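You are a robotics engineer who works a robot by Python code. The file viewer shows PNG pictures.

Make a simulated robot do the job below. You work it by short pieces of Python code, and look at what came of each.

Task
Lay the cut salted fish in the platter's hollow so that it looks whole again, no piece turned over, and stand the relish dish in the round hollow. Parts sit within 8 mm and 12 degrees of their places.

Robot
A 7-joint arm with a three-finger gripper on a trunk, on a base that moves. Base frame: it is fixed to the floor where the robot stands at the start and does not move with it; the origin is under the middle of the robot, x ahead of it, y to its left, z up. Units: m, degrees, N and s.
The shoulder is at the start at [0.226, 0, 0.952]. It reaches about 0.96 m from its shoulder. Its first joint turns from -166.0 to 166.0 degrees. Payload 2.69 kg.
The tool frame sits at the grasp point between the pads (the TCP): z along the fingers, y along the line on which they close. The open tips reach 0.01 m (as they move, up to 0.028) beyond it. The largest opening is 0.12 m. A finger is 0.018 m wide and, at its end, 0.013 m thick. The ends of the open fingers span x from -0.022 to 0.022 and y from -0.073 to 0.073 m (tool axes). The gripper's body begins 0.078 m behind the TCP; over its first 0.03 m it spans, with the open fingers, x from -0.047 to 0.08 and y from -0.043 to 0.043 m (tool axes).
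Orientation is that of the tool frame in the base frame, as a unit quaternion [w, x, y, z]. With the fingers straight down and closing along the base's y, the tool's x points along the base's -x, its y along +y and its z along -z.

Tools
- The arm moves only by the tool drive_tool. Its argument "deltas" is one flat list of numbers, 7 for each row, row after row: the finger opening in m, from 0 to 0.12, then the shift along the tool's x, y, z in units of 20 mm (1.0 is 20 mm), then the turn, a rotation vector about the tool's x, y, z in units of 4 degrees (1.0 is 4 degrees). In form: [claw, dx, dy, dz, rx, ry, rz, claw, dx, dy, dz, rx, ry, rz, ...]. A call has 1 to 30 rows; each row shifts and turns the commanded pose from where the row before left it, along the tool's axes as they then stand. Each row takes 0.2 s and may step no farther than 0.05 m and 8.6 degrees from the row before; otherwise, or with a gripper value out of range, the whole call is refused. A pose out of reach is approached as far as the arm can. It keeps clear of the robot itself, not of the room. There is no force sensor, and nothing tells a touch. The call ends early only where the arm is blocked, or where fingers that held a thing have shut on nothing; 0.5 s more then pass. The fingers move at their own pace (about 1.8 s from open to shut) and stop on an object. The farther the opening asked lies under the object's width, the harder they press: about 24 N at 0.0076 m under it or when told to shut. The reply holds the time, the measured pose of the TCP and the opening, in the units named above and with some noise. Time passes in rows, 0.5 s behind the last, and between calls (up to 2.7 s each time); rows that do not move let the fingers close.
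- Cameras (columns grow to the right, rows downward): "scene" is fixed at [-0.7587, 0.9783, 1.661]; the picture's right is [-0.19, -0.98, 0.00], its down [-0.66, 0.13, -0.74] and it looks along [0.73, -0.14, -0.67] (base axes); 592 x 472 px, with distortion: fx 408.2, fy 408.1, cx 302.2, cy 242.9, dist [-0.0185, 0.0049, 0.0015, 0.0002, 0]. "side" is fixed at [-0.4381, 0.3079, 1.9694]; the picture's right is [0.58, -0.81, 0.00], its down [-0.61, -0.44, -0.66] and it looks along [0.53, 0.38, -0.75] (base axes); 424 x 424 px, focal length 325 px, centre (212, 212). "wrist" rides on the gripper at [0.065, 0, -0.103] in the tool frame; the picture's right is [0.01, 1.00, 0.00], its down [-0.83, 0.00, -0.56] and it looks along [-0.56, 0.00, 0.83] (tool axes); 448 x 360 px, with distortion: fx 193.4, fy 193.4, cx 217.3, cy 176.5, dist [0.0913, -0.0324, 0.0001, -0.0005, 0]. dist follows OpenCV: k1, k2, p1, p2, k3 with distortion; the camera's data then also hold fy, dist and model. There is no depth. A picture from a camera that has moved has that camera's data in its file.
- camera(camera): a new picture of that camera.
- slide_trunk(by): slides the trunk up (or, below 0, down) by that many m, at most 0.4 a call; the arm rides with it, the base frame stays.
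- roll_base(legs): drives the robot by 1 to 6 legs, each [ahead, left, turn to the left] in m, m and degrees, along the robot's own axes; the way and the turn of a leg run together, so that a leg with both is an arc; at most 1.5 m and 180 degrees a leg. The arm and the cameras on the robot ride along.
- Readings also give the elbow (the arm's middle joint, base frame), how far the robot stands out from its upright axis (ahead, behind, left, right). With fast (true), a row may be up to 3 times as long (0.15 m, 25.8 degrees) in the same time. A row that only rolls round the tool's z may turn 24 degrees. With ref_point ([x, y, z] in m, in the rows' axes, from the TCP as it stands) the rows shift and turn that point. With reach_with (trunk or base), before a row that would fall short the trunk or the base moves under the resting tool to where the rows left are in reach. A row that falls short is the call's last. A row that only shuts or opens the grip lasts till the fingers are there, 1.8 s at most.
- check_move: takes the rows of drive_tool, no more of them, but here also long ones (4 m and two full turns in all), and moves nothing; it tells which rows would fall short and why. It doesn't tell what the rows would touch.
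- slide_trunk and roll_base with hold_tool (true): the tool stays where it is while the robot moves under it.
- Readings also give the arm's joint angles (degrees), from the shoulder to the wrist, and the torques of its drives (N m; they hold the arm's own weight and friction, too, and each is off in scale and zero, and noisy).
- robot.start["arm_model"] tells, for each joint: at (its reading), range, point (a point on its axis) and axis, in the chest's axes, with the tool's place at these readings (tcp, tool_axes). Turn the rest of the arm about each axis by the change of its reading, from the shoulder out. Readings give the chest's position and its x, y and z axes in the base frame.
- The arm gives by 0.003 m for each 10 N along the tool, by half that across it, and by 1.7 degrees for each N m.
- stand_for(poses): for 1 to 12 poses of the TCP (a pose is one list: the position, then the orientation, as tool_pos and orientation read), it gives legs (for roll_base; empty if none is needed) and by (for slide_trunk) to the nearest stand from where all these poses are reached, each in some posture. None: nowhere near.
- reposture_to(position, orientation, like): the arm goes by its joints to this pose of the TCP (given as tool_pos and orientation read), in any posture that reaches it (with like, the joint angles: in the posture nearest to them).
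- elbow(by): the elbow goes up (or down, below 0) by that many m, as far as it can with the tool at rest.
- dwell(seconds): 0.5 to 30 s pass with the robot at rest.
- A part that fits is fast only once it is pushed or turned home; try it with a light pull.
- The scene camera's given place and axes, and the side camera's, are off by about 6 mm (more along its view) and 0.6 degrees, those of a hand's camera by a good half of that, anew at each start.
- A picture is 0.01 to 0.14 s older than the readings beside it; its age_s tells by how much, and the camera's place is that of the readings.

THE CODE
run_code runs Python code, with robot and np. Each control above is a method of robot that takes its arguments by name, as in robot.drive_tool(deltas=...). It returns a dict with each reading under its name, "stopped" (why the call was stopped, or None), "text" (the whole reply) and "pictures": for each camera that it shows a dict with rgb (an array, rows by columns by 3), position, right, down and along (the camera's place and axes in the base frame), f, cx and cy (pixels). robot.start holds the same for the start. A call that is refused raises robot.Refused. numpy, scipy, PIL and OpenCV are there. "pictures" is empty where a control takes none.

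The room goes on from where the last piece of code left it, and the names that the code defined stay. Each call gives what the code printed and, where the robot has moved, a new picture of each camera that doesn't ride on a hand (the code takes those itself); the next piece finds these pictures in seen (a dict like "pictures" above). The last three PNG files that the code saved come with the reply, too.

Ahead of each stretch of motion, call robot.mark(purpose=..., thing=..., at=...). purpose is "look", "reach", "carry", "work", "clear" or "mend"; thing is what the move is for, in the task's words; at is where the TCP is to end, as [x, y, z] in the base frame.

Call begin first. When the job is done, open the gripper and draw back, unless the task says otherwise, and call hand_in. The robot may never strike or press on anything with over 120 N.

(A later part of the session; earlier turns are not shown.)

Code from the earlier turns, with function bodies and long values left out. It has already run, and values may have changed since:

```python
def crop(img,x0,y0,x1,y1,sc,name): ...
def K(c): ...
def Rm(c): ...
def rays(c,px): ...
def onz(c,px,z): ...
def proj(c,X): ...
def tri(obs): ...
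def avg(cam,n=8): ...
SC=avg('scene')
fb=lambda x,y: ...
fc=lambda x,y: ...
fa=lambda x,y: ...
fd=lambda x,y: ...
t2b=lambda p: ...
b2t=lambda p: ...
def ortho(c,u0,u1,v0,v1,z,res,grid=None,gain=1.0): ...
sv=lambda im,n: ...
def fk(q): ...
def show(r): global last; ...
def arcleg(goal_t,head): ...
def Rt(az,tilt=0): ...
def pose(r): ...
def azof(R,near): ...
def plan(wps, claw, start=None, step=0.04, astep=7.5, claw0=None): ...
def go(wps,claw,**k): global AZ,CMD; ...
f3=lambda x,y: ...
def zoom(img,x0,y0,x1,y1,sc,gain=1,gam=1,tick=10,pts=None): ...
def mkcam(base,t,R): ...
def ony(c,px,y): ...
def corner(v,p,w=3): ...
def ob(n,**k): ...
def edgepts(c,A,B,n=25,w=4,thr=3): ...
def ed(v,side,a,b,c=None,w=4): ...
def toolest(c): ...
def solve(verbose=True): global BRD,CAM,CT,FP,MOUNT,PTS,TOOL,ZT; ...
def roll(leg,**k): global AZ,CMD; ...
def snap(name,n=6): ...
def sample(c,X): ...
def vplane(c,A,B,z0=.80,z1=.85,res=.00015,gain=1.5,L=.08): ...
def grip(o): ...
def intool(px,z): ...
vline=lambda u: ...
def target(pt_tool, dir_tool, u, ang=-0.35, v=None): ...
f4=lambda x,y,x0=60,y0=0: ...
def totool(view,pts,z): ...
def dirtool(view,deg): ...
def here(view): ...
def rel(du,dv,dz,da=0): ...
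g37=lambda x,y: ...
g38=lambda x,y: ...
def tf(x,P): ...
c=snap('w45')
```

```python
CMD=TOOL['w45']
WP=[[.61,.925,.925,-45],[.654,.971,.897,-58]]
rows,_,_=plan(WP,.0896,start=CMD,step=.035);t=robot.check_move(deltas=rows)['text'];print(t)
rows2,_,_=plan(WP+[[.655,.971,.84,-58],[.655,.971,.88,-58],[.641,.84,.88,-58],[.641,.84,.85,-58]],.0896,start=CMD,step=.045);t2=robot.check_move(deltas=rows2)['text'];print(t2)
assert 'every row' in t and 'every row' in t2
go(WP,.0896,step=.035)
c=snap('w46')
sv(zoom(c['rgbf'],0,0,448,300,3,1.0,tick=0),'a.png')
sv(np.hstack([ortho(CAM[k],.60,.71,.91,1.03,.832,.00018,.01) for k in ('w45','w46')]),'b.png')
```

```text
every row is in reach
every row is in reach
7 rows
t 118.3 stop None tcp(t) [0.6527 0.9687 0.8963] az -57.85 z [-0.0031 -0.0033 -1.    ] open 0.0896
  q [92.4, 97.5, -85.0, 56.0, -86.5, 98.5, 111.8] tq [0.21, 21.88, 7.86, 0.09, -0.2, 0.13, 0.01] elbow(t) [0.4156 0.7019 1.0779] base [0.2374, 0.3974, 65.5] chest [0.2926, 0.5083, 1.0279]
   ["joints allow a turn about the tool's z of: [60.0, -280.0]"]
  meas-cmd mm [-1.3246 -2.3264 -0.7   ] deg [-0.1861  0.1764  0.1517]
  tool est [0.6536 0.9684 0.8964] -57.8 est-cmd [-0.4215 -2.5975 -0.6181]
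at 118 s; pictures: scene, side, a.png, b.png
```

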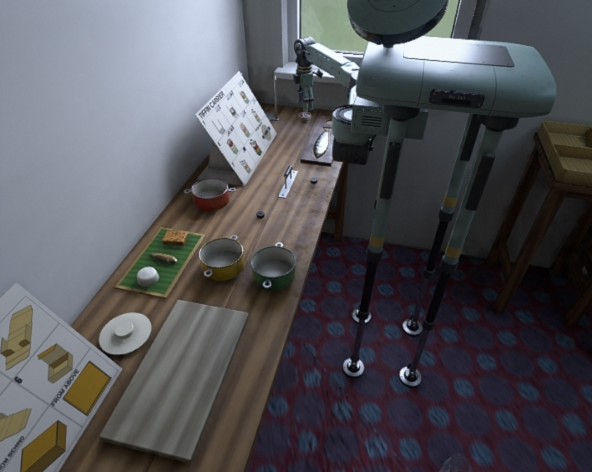

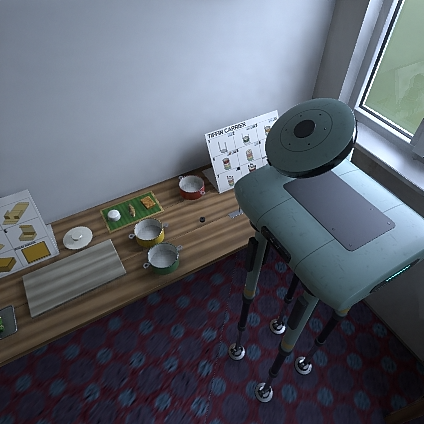

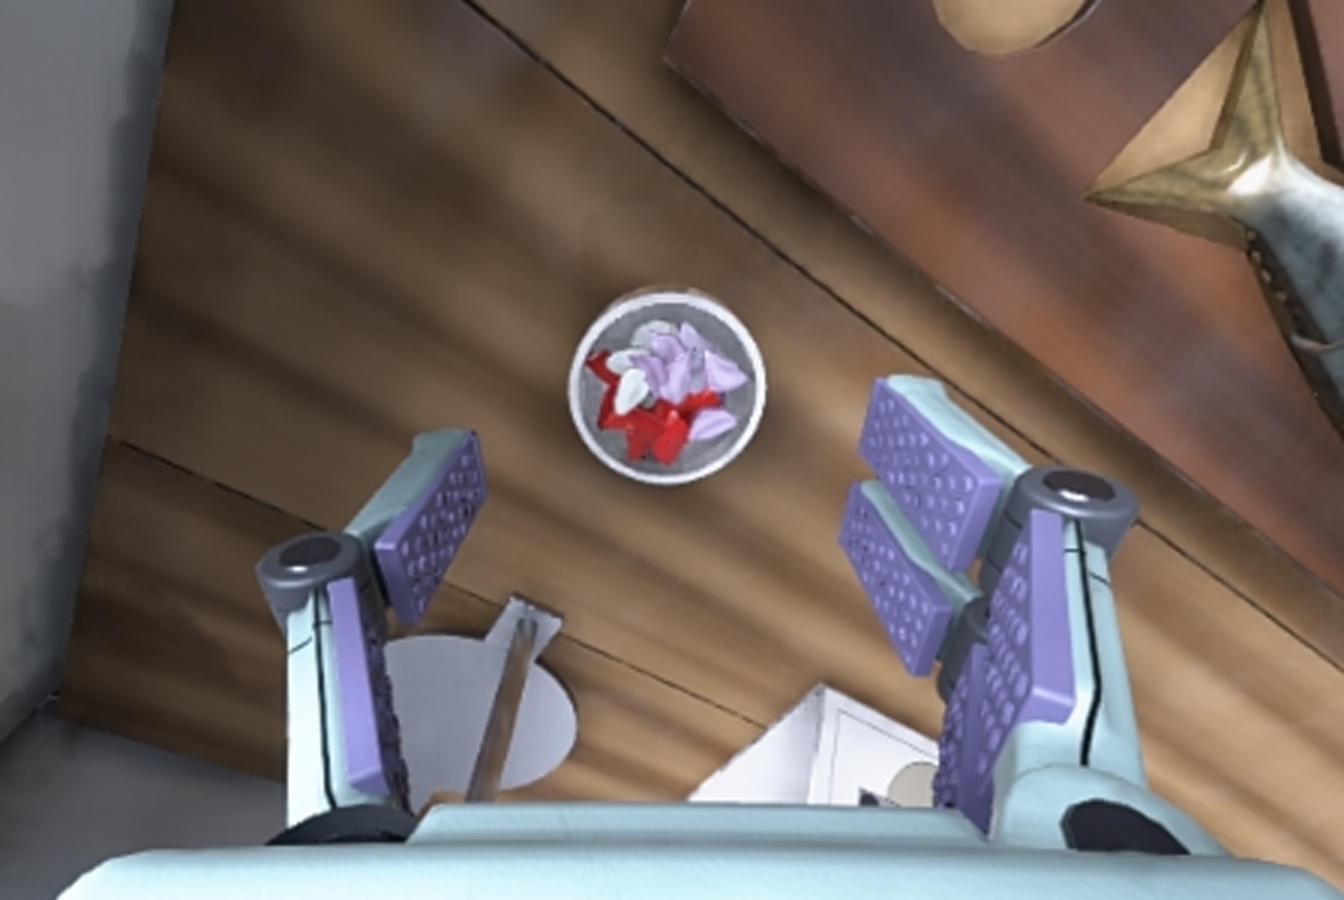

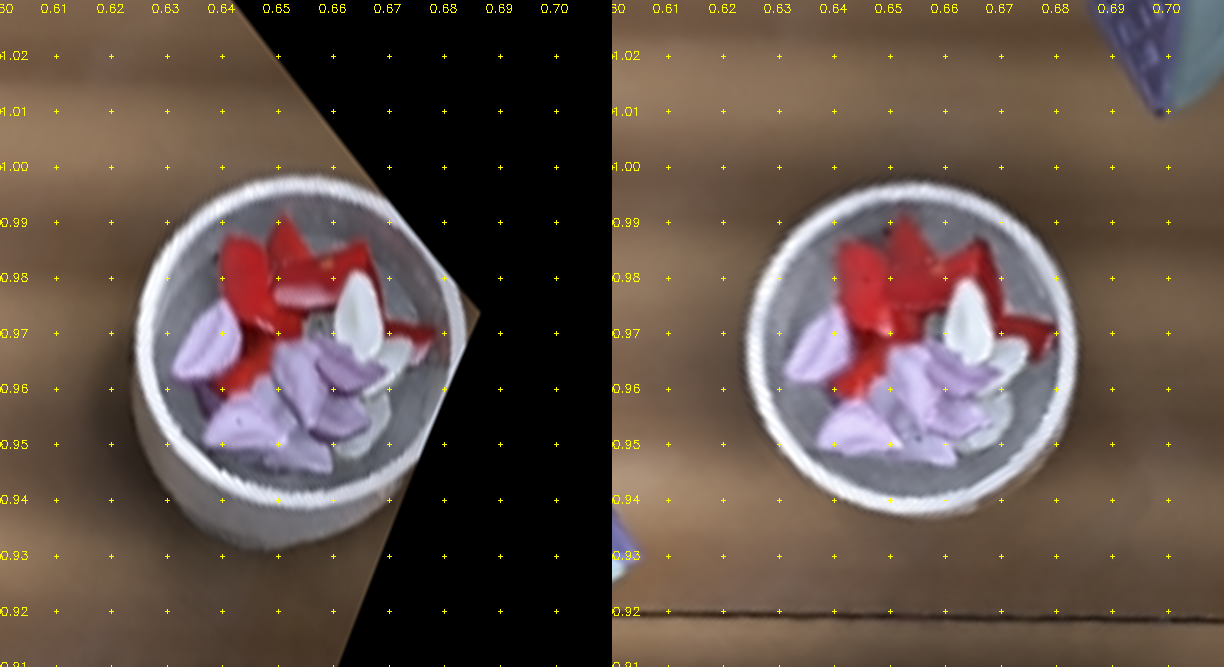

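```python
CMD=TOOL['w46']
go([[.654,.9675,.87,-58],[.654,.9675,.844,-58]],.078,step=.02)
grip(.054)
c=snap('w47')
sv(zoom(c['rgbf'],0,0,448,300,3,1.0,tick=0),'a.png')
sv(np.hstack([ortho(CAM[k],.57,.68,.80,.91,.8195,.00018,.01) for k in ('w45','w46')]),'b.png')
sv(ortho(c,.60,.71,.91,1.03,.832,.00018,.01),'c.png')
```

```text
5 rows
t 119.6 stop None tcp(t) [0.6538 0.9685 0.844 ] az -58.01 z [-0.0021  0.0069 -1.    ] open 0.0775
  q [93.7, 93.4, -87.0, 58.8, -88.4, 94.1, 113.1] tq [0.16, 22.27, 7.89, 0.14, -0.15, 0.16, -0.06] elbow(t) [0.4223 0.6934 1.0485] base [0.2375, 0.3974, 65.5] chest [0.2927, 0.5084, 1.0279]
   ["joints allow a turn about the tool's z of: [60.0, -280.0]"]
  meas-cmd mm [-0.1665  1.0363  0.    ] deg [ 0.3958  0.1194 -0.01  ]
t 120.3 stop None tcp(t) [0.6538 0.9683 0.8441] az -58.01 z [-0.0021  0.0069 -1.    ] open 0.0571
  q [93.7, 93.4, -87.0, 58.8, -88.4, 94.1, 113.1] tq [-0.13, 22.5, 7.99, 0.1, -0.1, 0.17, -0.04] elbow(t) [0.4223 0.6934 1.0485] base [0.2375, 0.3974, 65.5] chest [0.2926, 0.5084, 1.0279]
  tool est [0.6539 0.968  0.8437] -58.04 est-cmd [-0.1095  0.5253 -0.3402]
at 120 s; pictures: scene, side, a.png, b.png, c.png
```

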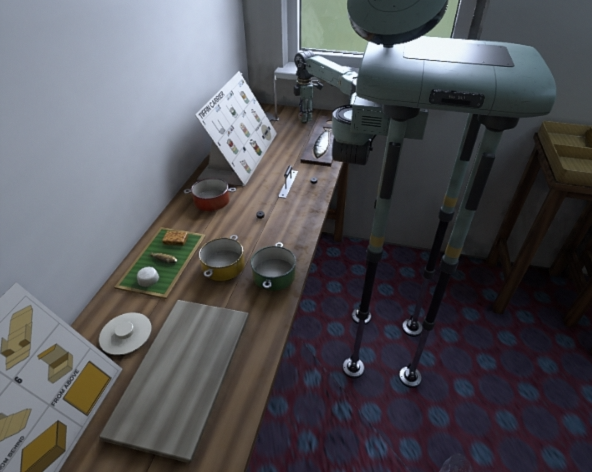

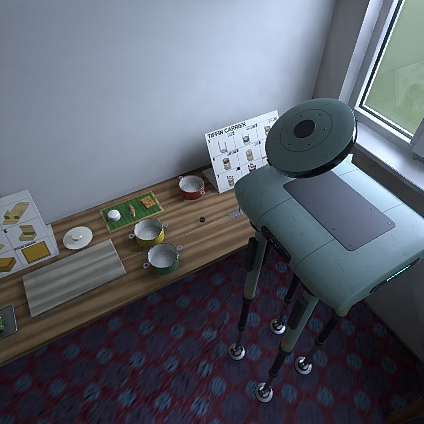

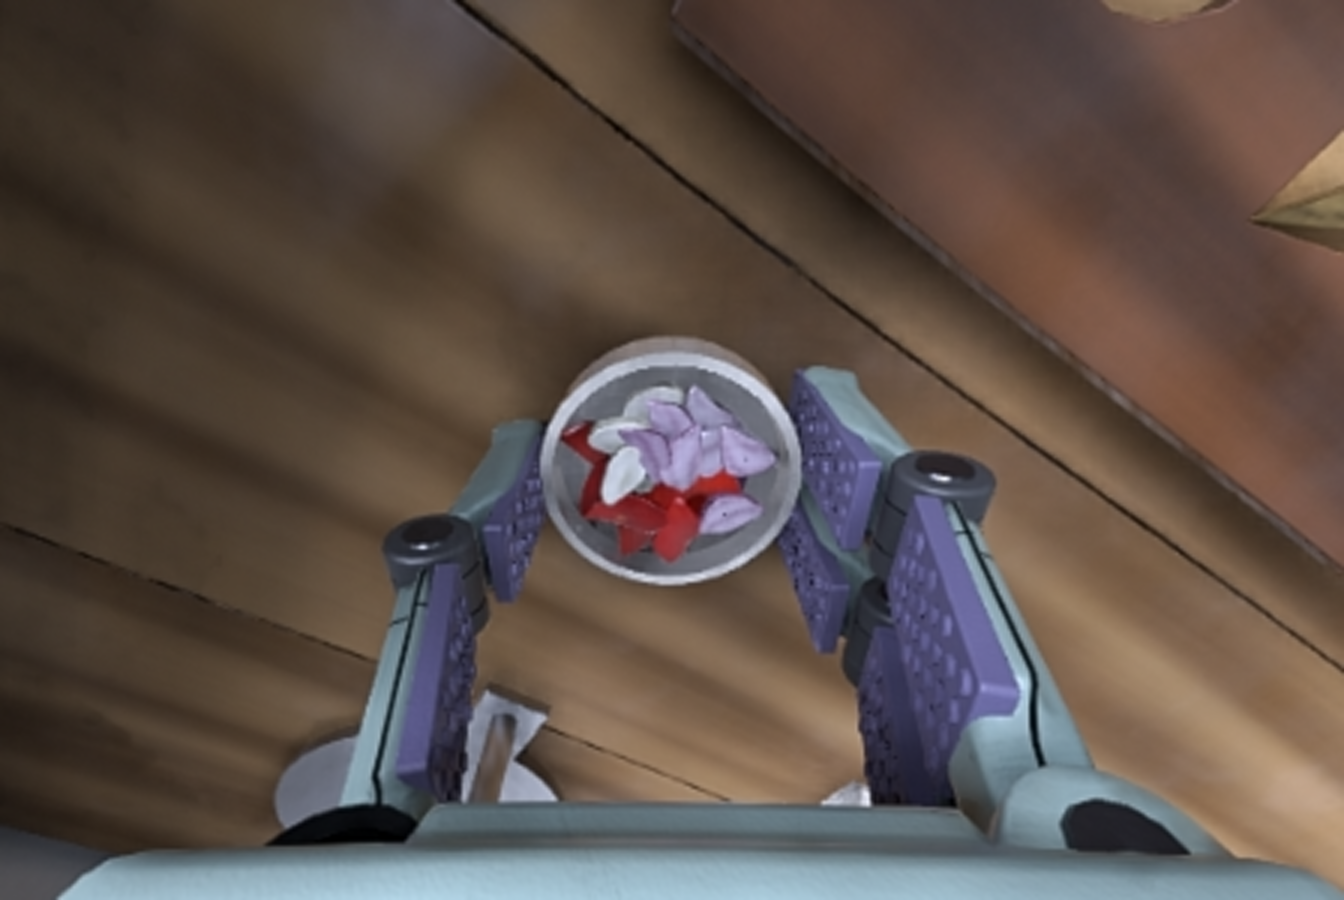

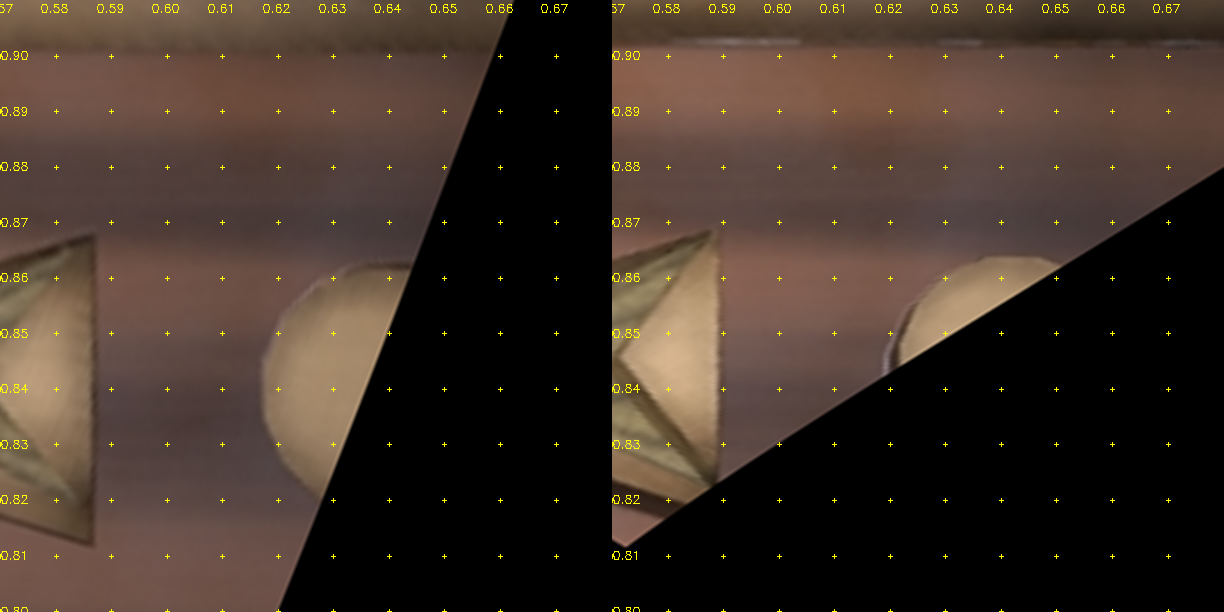

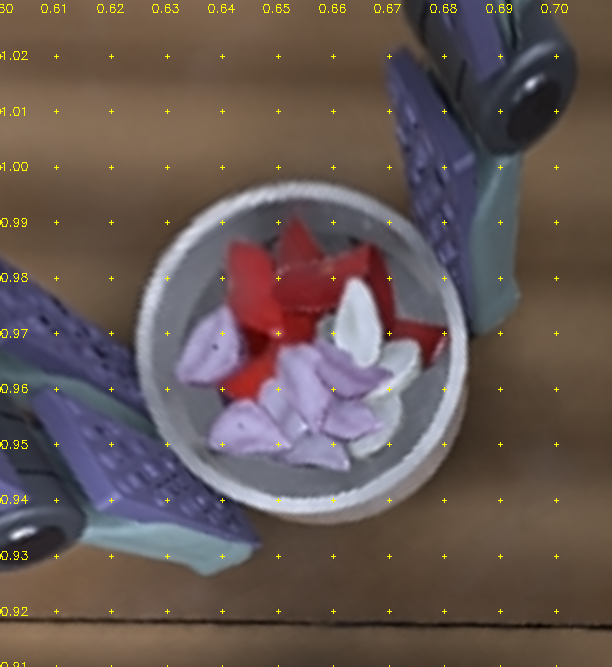

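```python
robot.mark(purpose='carry',thing='relish dish',at=t2b([.6415,.8402,.853]).tolist())
go([[.654,.966,.875,-58],[.649,.925,.893,-58],[.641,.85,.887,-58]],.054,step=.022)
c=snap('w48')
sv(zoom(c['rgbf'],0,0,448,300,3,1.0,tick=0),'a.png')
sv(np.hstack([ortho(c,.57,.69,.79,.90,z,.00019,.01) for z in (.8195,TOOL['w48'][0][2]-.0117)]),'b.png')
```

```text
9 rows
t 122.6 stop None tcp(t) [0.6397 0.8531 0.8855] az -58.01 z [-0.0021  0.0069 -1.    ] open 0.0571
  q [111.6, 96.3, -83.9, 75.3, -85.2, 97.2, 112.2] tq [0.27, 20.61, 9.17, -0.23, -0.13, 0.26, 0.0] elbow(t) [0.4025 0.5806 1.0728] base [0.2375, 0.3974, 65.5] chest [0.2926, 0.5084, 1.0279]
   ["joints allow a turn about the tool's z of: [60.0, -280.0]"]
  meas-cmd mm [-1.2888  3.1029 -1.5   ] deg [ 0.3958  0.1194 -0.01  ]
  tool est [0.64   0.8528 0.8846] -58.03 est-cmd [-0.9903  2.8331 -2.4054]
at 123 s; pictures: scene, side, a.png, b.png
```

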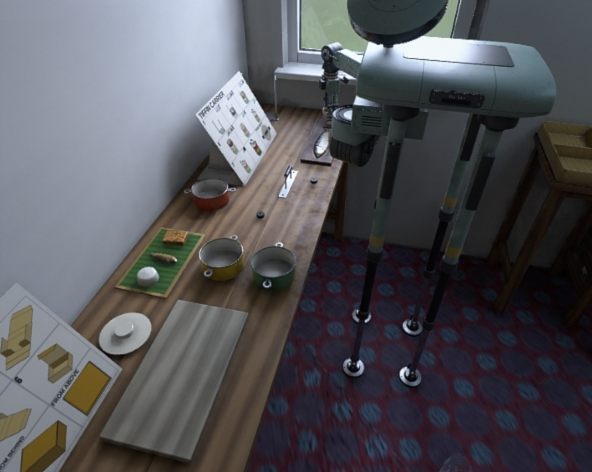

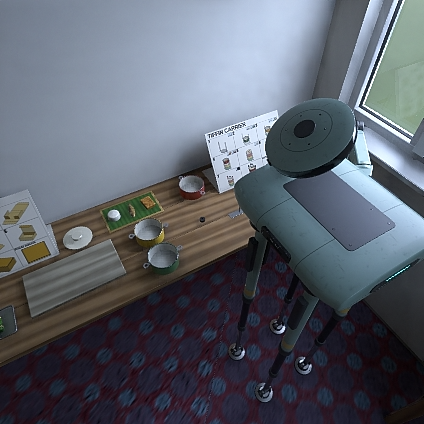

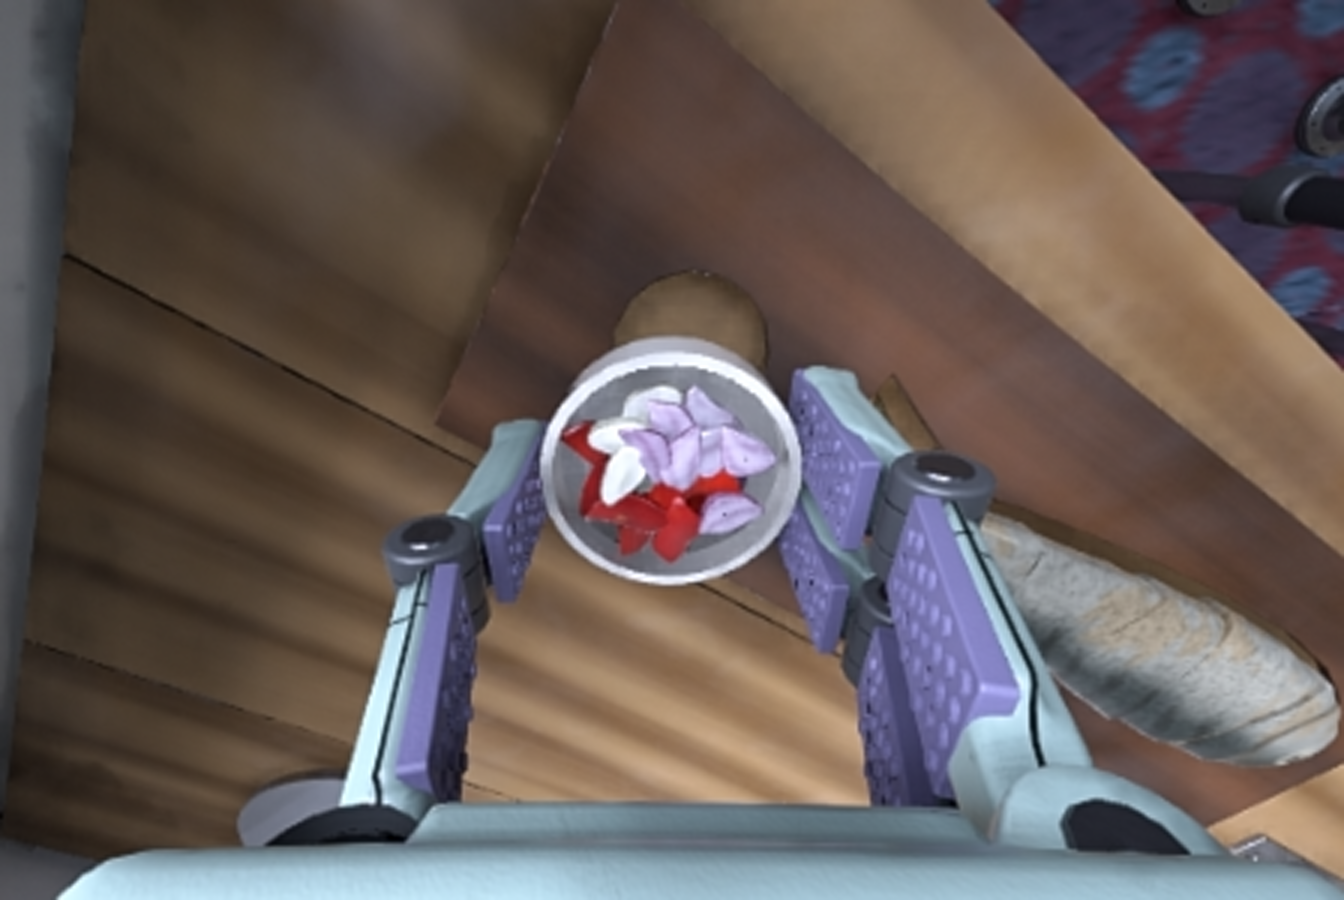

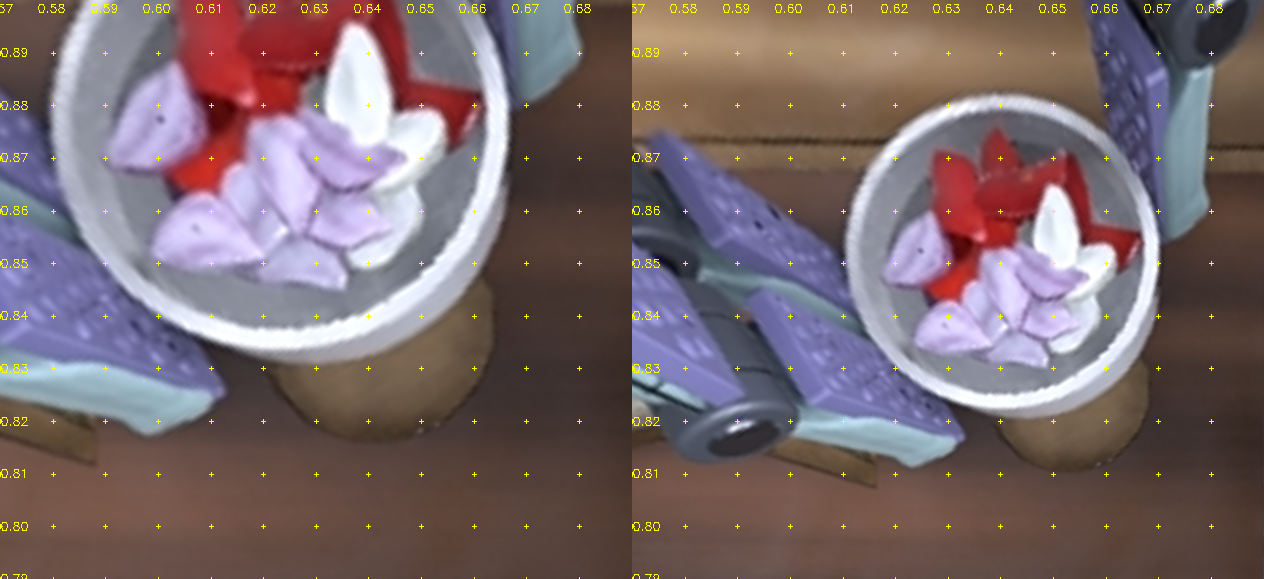

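```python
h=here('w48');CMD=TOOL['w48']
go([[h[0]+.0007,h[1]-.0115,.875,-58],[h[0]+.0007,h[1]-.0134,.866,-58]],.054,step=.012)
c=snap('w49')
def circ(cu,cv_,z,r):
    a=np.linspace(0,2*np.pi,90);return t2b(np.c_[cu+r*np.cos(a),cv_+r*np.sin(a),np.full(90,z)])
sv(zoom(c['rgbf'],130,60,330,220,6,1.2,tick=0,pts=[(proj(c,circ(.6412,.8388,.8195,.0228)),(0,255,0))]),'a.png')
sv(np.hstack([ortho(CAM[k],.56,.72,.76,.92,.8195,.00025,.02,1.3) for k in ('w48','w49')]),'b.png')
```

```text
4 rows
t 123.7 stop None tcp(t) [0.6412 0.839  0.8664] az -58.1 z [ 0.0007 -0.0044 -1.    ] open 0.0571
  q [113.3, 95.1, -85.1, 76.7, -86.3, 96.1, 111.6] tq [-0.41, 20.5, 9.61, -0.35, -0.15, 0.16, -0.02] elbow(t) [0.4024 0.5712 1.0625] base [0.2375, 0.3974, 65.5] chest [0.2927, 0.5084, 1.0279]
   ["joints allow a turn about the tool's z of: [60.0, -280.0]"]
  meas-cmd mm [ 0.5221 -0.4474  0.4   ] deg [-0.2526 -0.043  -0.0964]
  tool est [0.6419 0.8385 0.8665] -58.06 est-cmd [ 1.1871 -0.9592  0.5142]
at 124 s; pictures: scene, side, a.png, b.png
```

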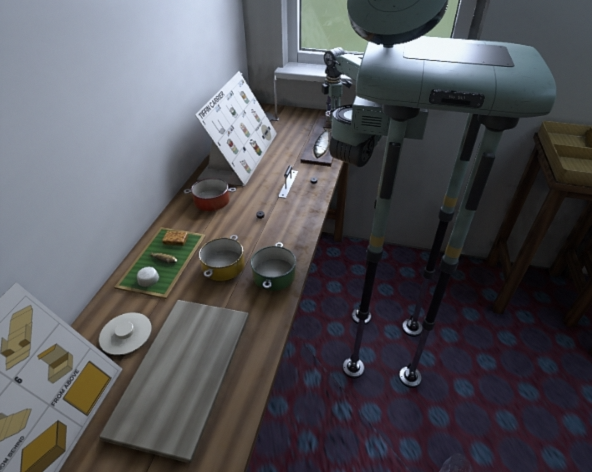

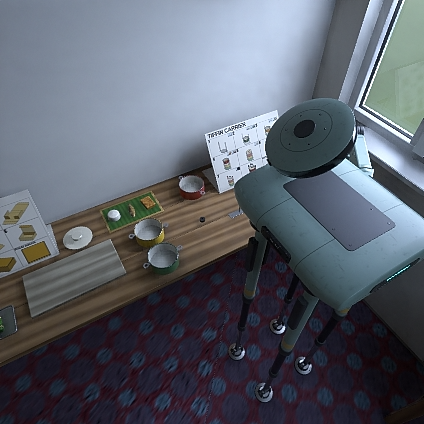

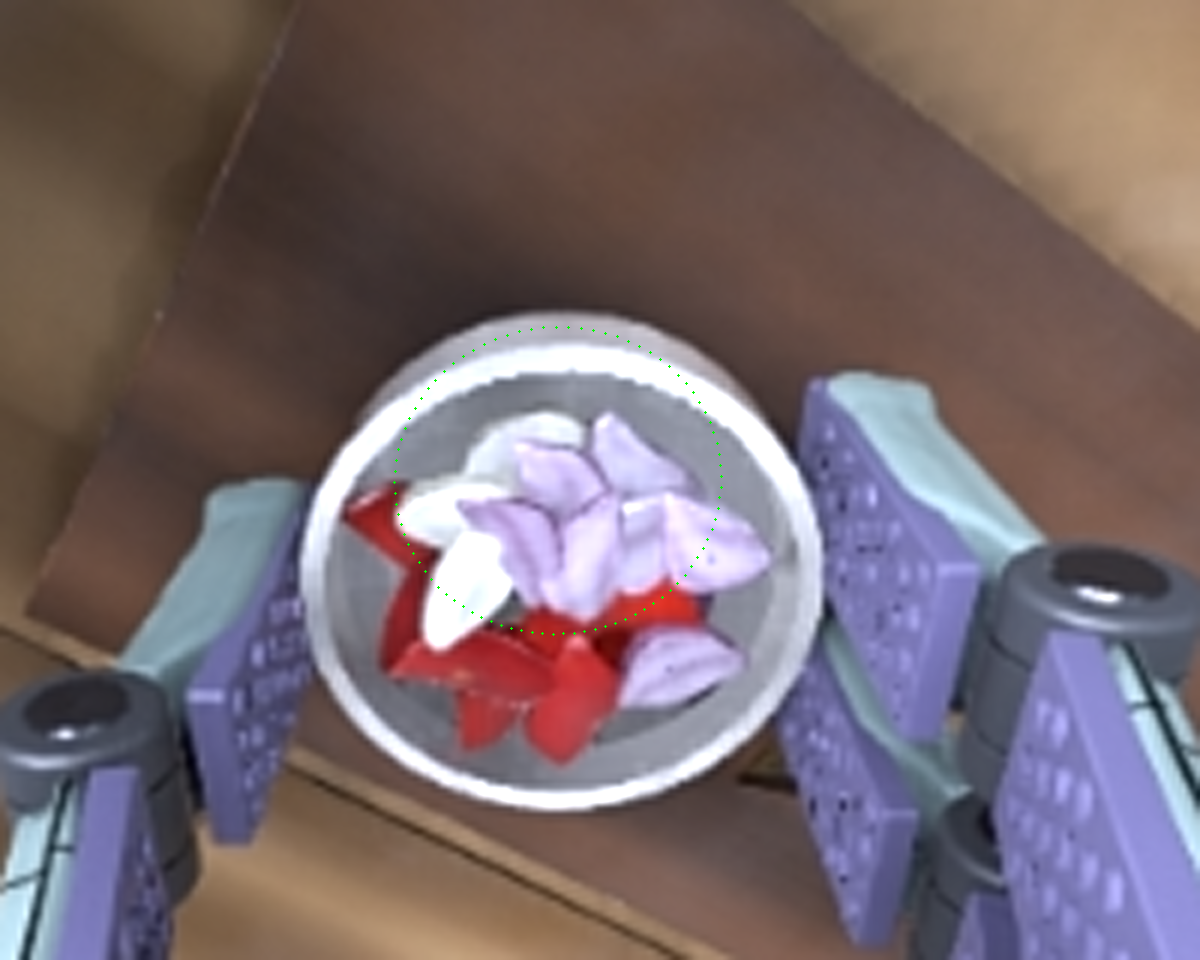

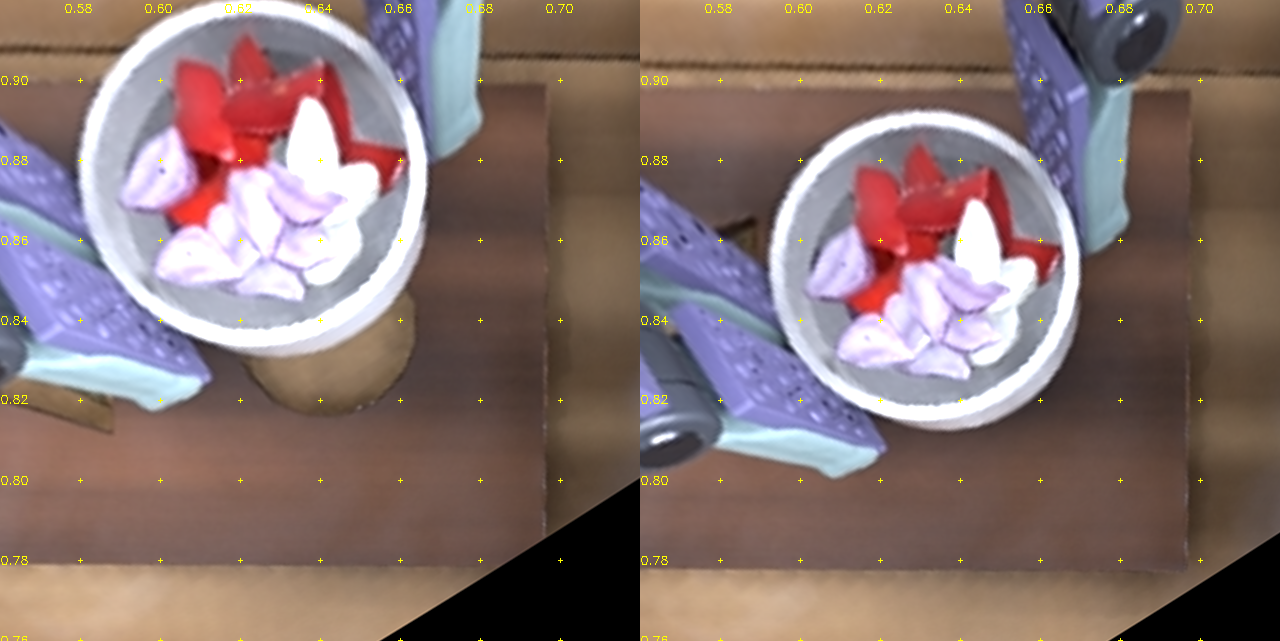

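```python
go([rel(-.0003,-.0002,-.013)],.054,step=.006)
c=snap('w50')
sv(np.hstack([zoom(CAM[k]['rgbf'],150,70,300,220,4,1.2,tick=0) for k in ('w49','w50')]),'a.png')
```

```text
4 rows
t 124.6 stop None tcp(t) [0.6418 0.8386 0.8566] az -58.1 z [ 0.0025  0.0013 -1.    ] open 0.0571
  q [113.6, 94.3, -85.8, 77.4, -86.9, 95.0, 112.0] tq [0.27, 18.17, 8.3, 0.32, -0.15, 0.3, -0.06] elbow(t) [0.4003 0.5714 1.0558] base [0.2375, 0.3974, 65.5] chest [0.2925, 0.5084, 1.028]
   ["joints allow a turn about the tool's z of: [60.0, -280.0]"]
  meas-cmd mm [ 1.4329 -0.6307  3.6   ] deg [ 0.0763 -0.143  -0.0964]
  tool est [0.6417 0.8384 0.8561] -58.12 est-cmd [ 1.2912 -0.8819  3.085 ]
at 125 s; pictures: scene, side, a.png
```

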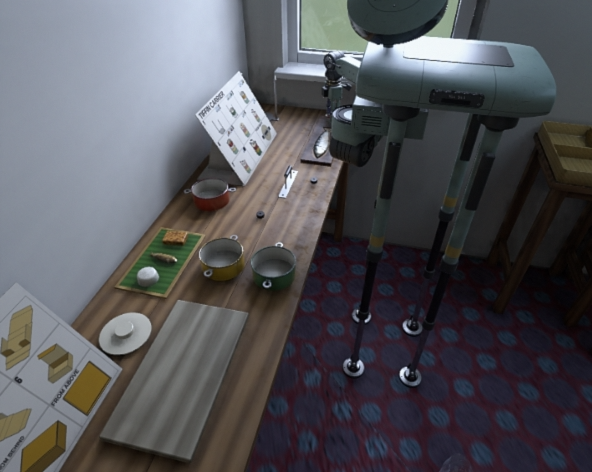

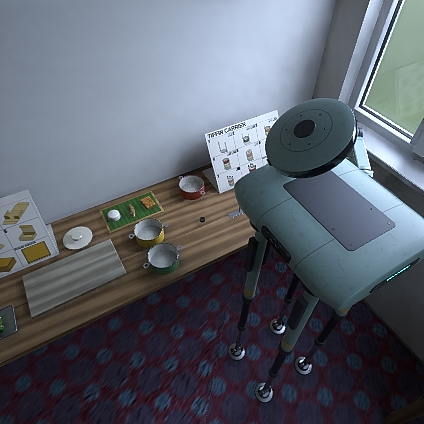

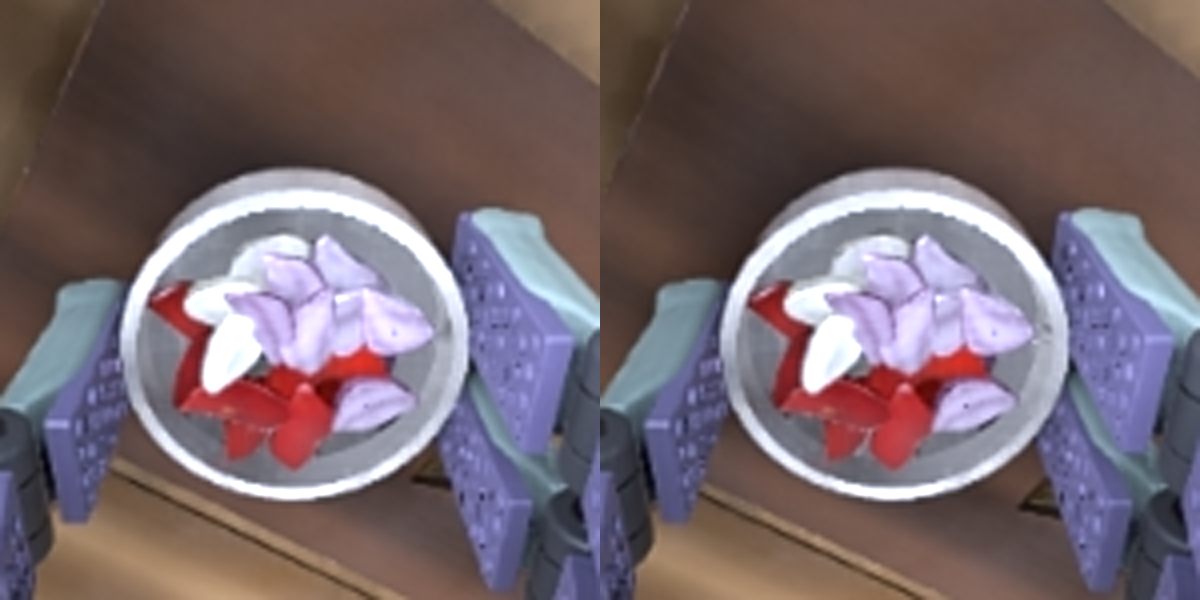

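```python
robot.mark(purpose='clear',thing='relish dish',at=t2b([.58,.79,.96]).tolist())
grip(.082)
go([rel(0,0,.035),[.58,.79,.96,-58]],.10,step=.035)
c=snap('w51')
sv(zoom(c['rgbf'],0,0,448,300,3,1.1,tick=0),'a.png')
sv(np.vstack([ortho(c,.28,.71,.77,.91,z,.00033,.02,1.1) for z in (.820,.8445)]),'b.png')
S3=avg('scene',6);D3=avg('side',6)
sv(np.hstack([zoom(k['rgbf'],90,60,370,360,2,1.1,tick=0) for k in (SC,S3)]),'c.png')
```

```text
t 125.6 stop None tcp(t) [0.6409 0.8396 0.854 ] az -58.1 z [ 0.0025  0.0013 -1.    ] open 0.0817
  q [113.7, 94.2, -85.8, 77.5, -87.0, 94.9, 112.0] tq [-0.05, 20.3, 9.26, -0.22, -0.14, 0.23, -0.05] elbow(t) [0.4007 0.5693 1.0549] base [0.2375, 0.3974, 65.5] chest [0.2926, 0.5084, 1.0279]
6 rows
t 127.9 stop None tcp(t) [0.5852 0.7936 0.9606] az -58.1 z [ 0.0025  0.0013 -1.    ] open 0.0995
  q [119.6, 90.0, -64.8, 88.9, -90.6, 115.1, 117.1] tq [-0.13, 18.15, 8.69, 0.88, -0.14, 0.19, -0.09] elbow(t) [0.3855 0.5308 1.0436] base [0.2375, 0.3974, 65.5] chest [0.2925, 0.5083, 1.028]
   ["out of reach, approached as far as the arm can: row 6 (row 6: the arm would meet the robot's body; short by 0.006 m and 0.0 degrees)", "joints allow a turn about the tool's z of: [50.0, 0.0]"]
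  meas-cmd mm [5.1996 3.631  0.6   ] deg [ 0.0763 -0.143  -0.0964]
  tool est [0.5855 0.7937 0.9607] -58.12 est-cmd [5.4835 3.6745 0.7376]
at 128 s; pictures: scene, side, a.png, b.png, c.png
```

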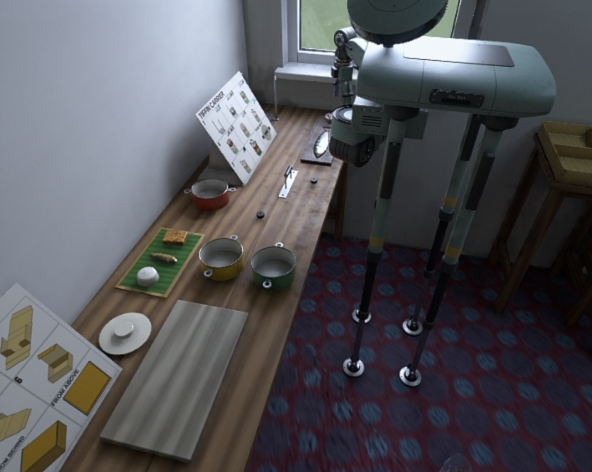

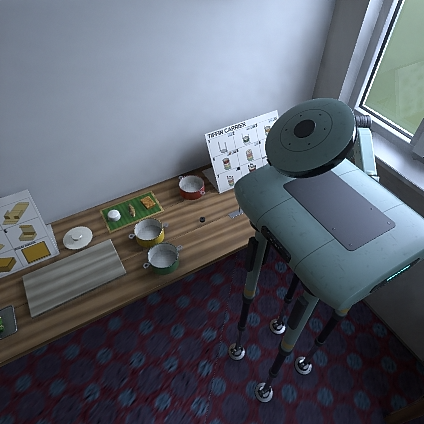

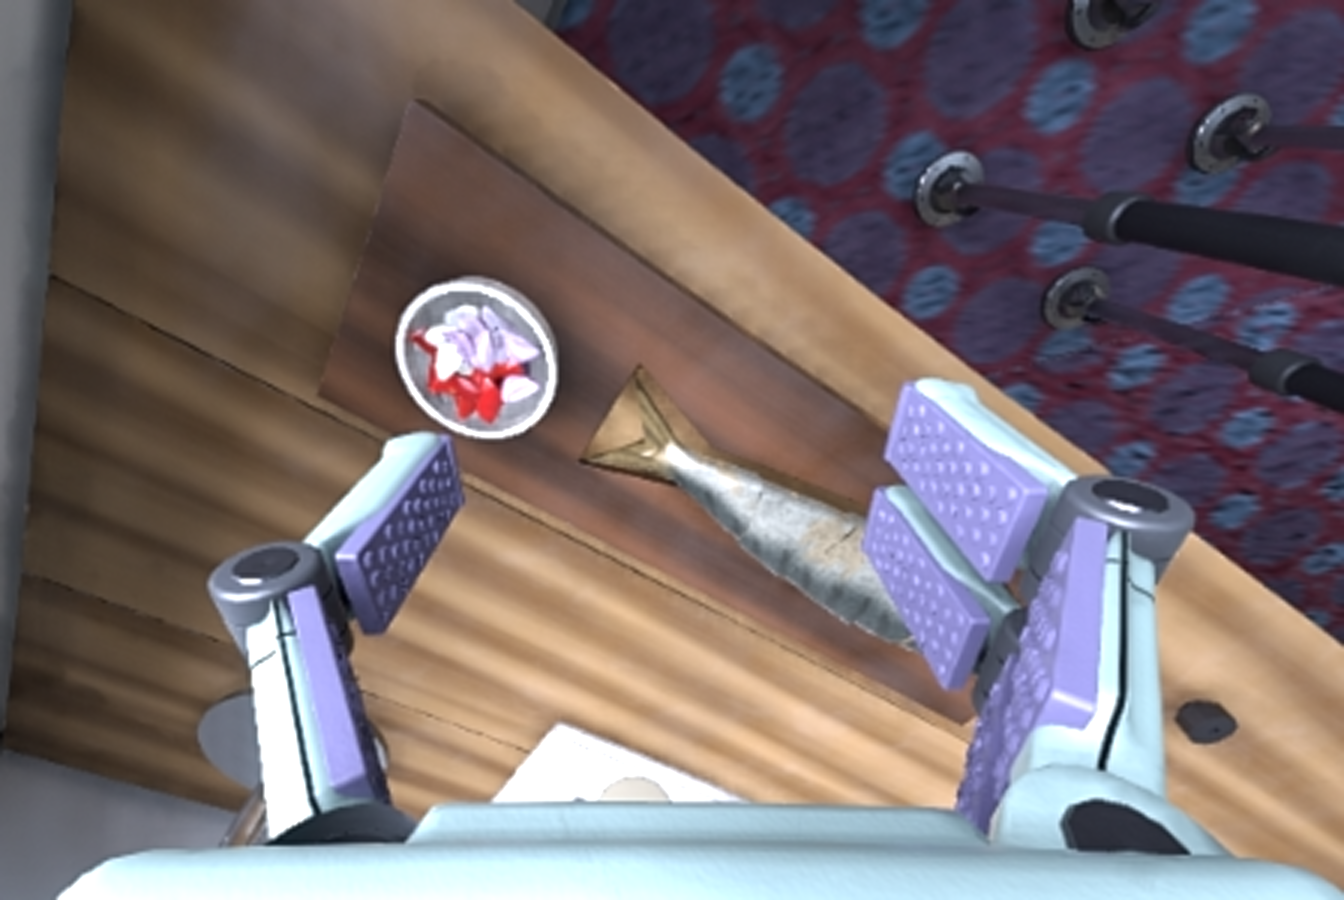

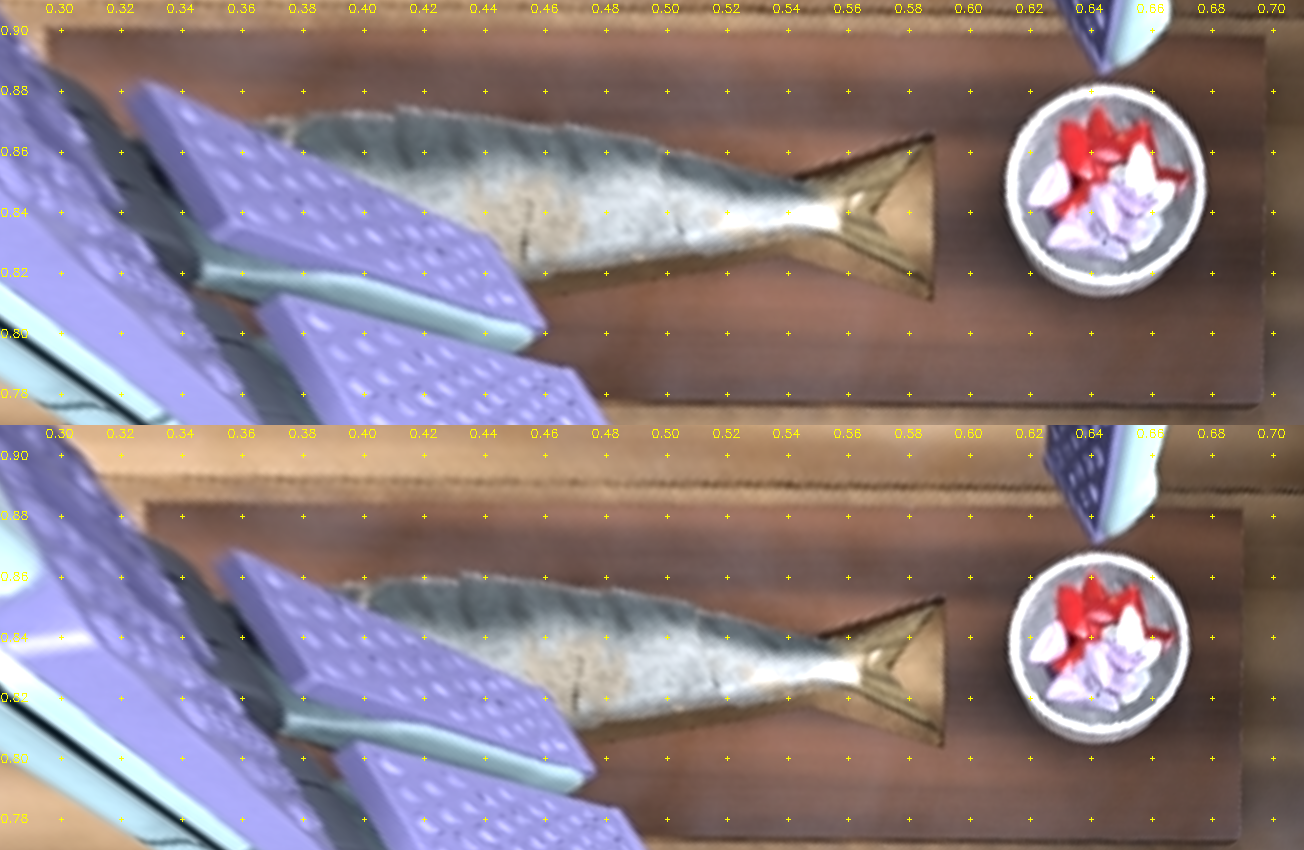

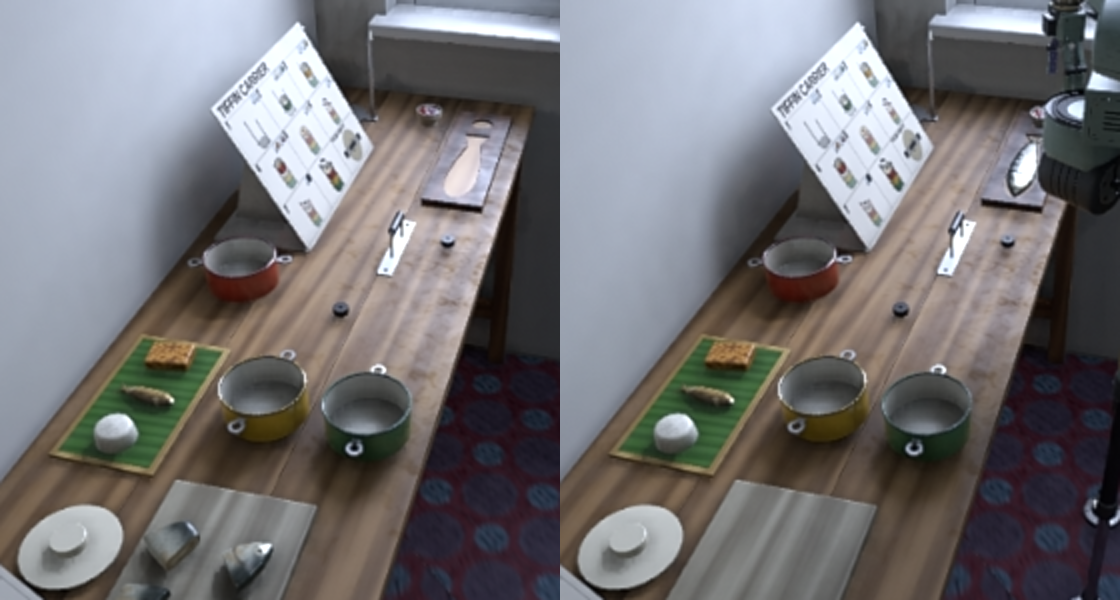

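Request:
hand_in()

```text
Handed in.
```

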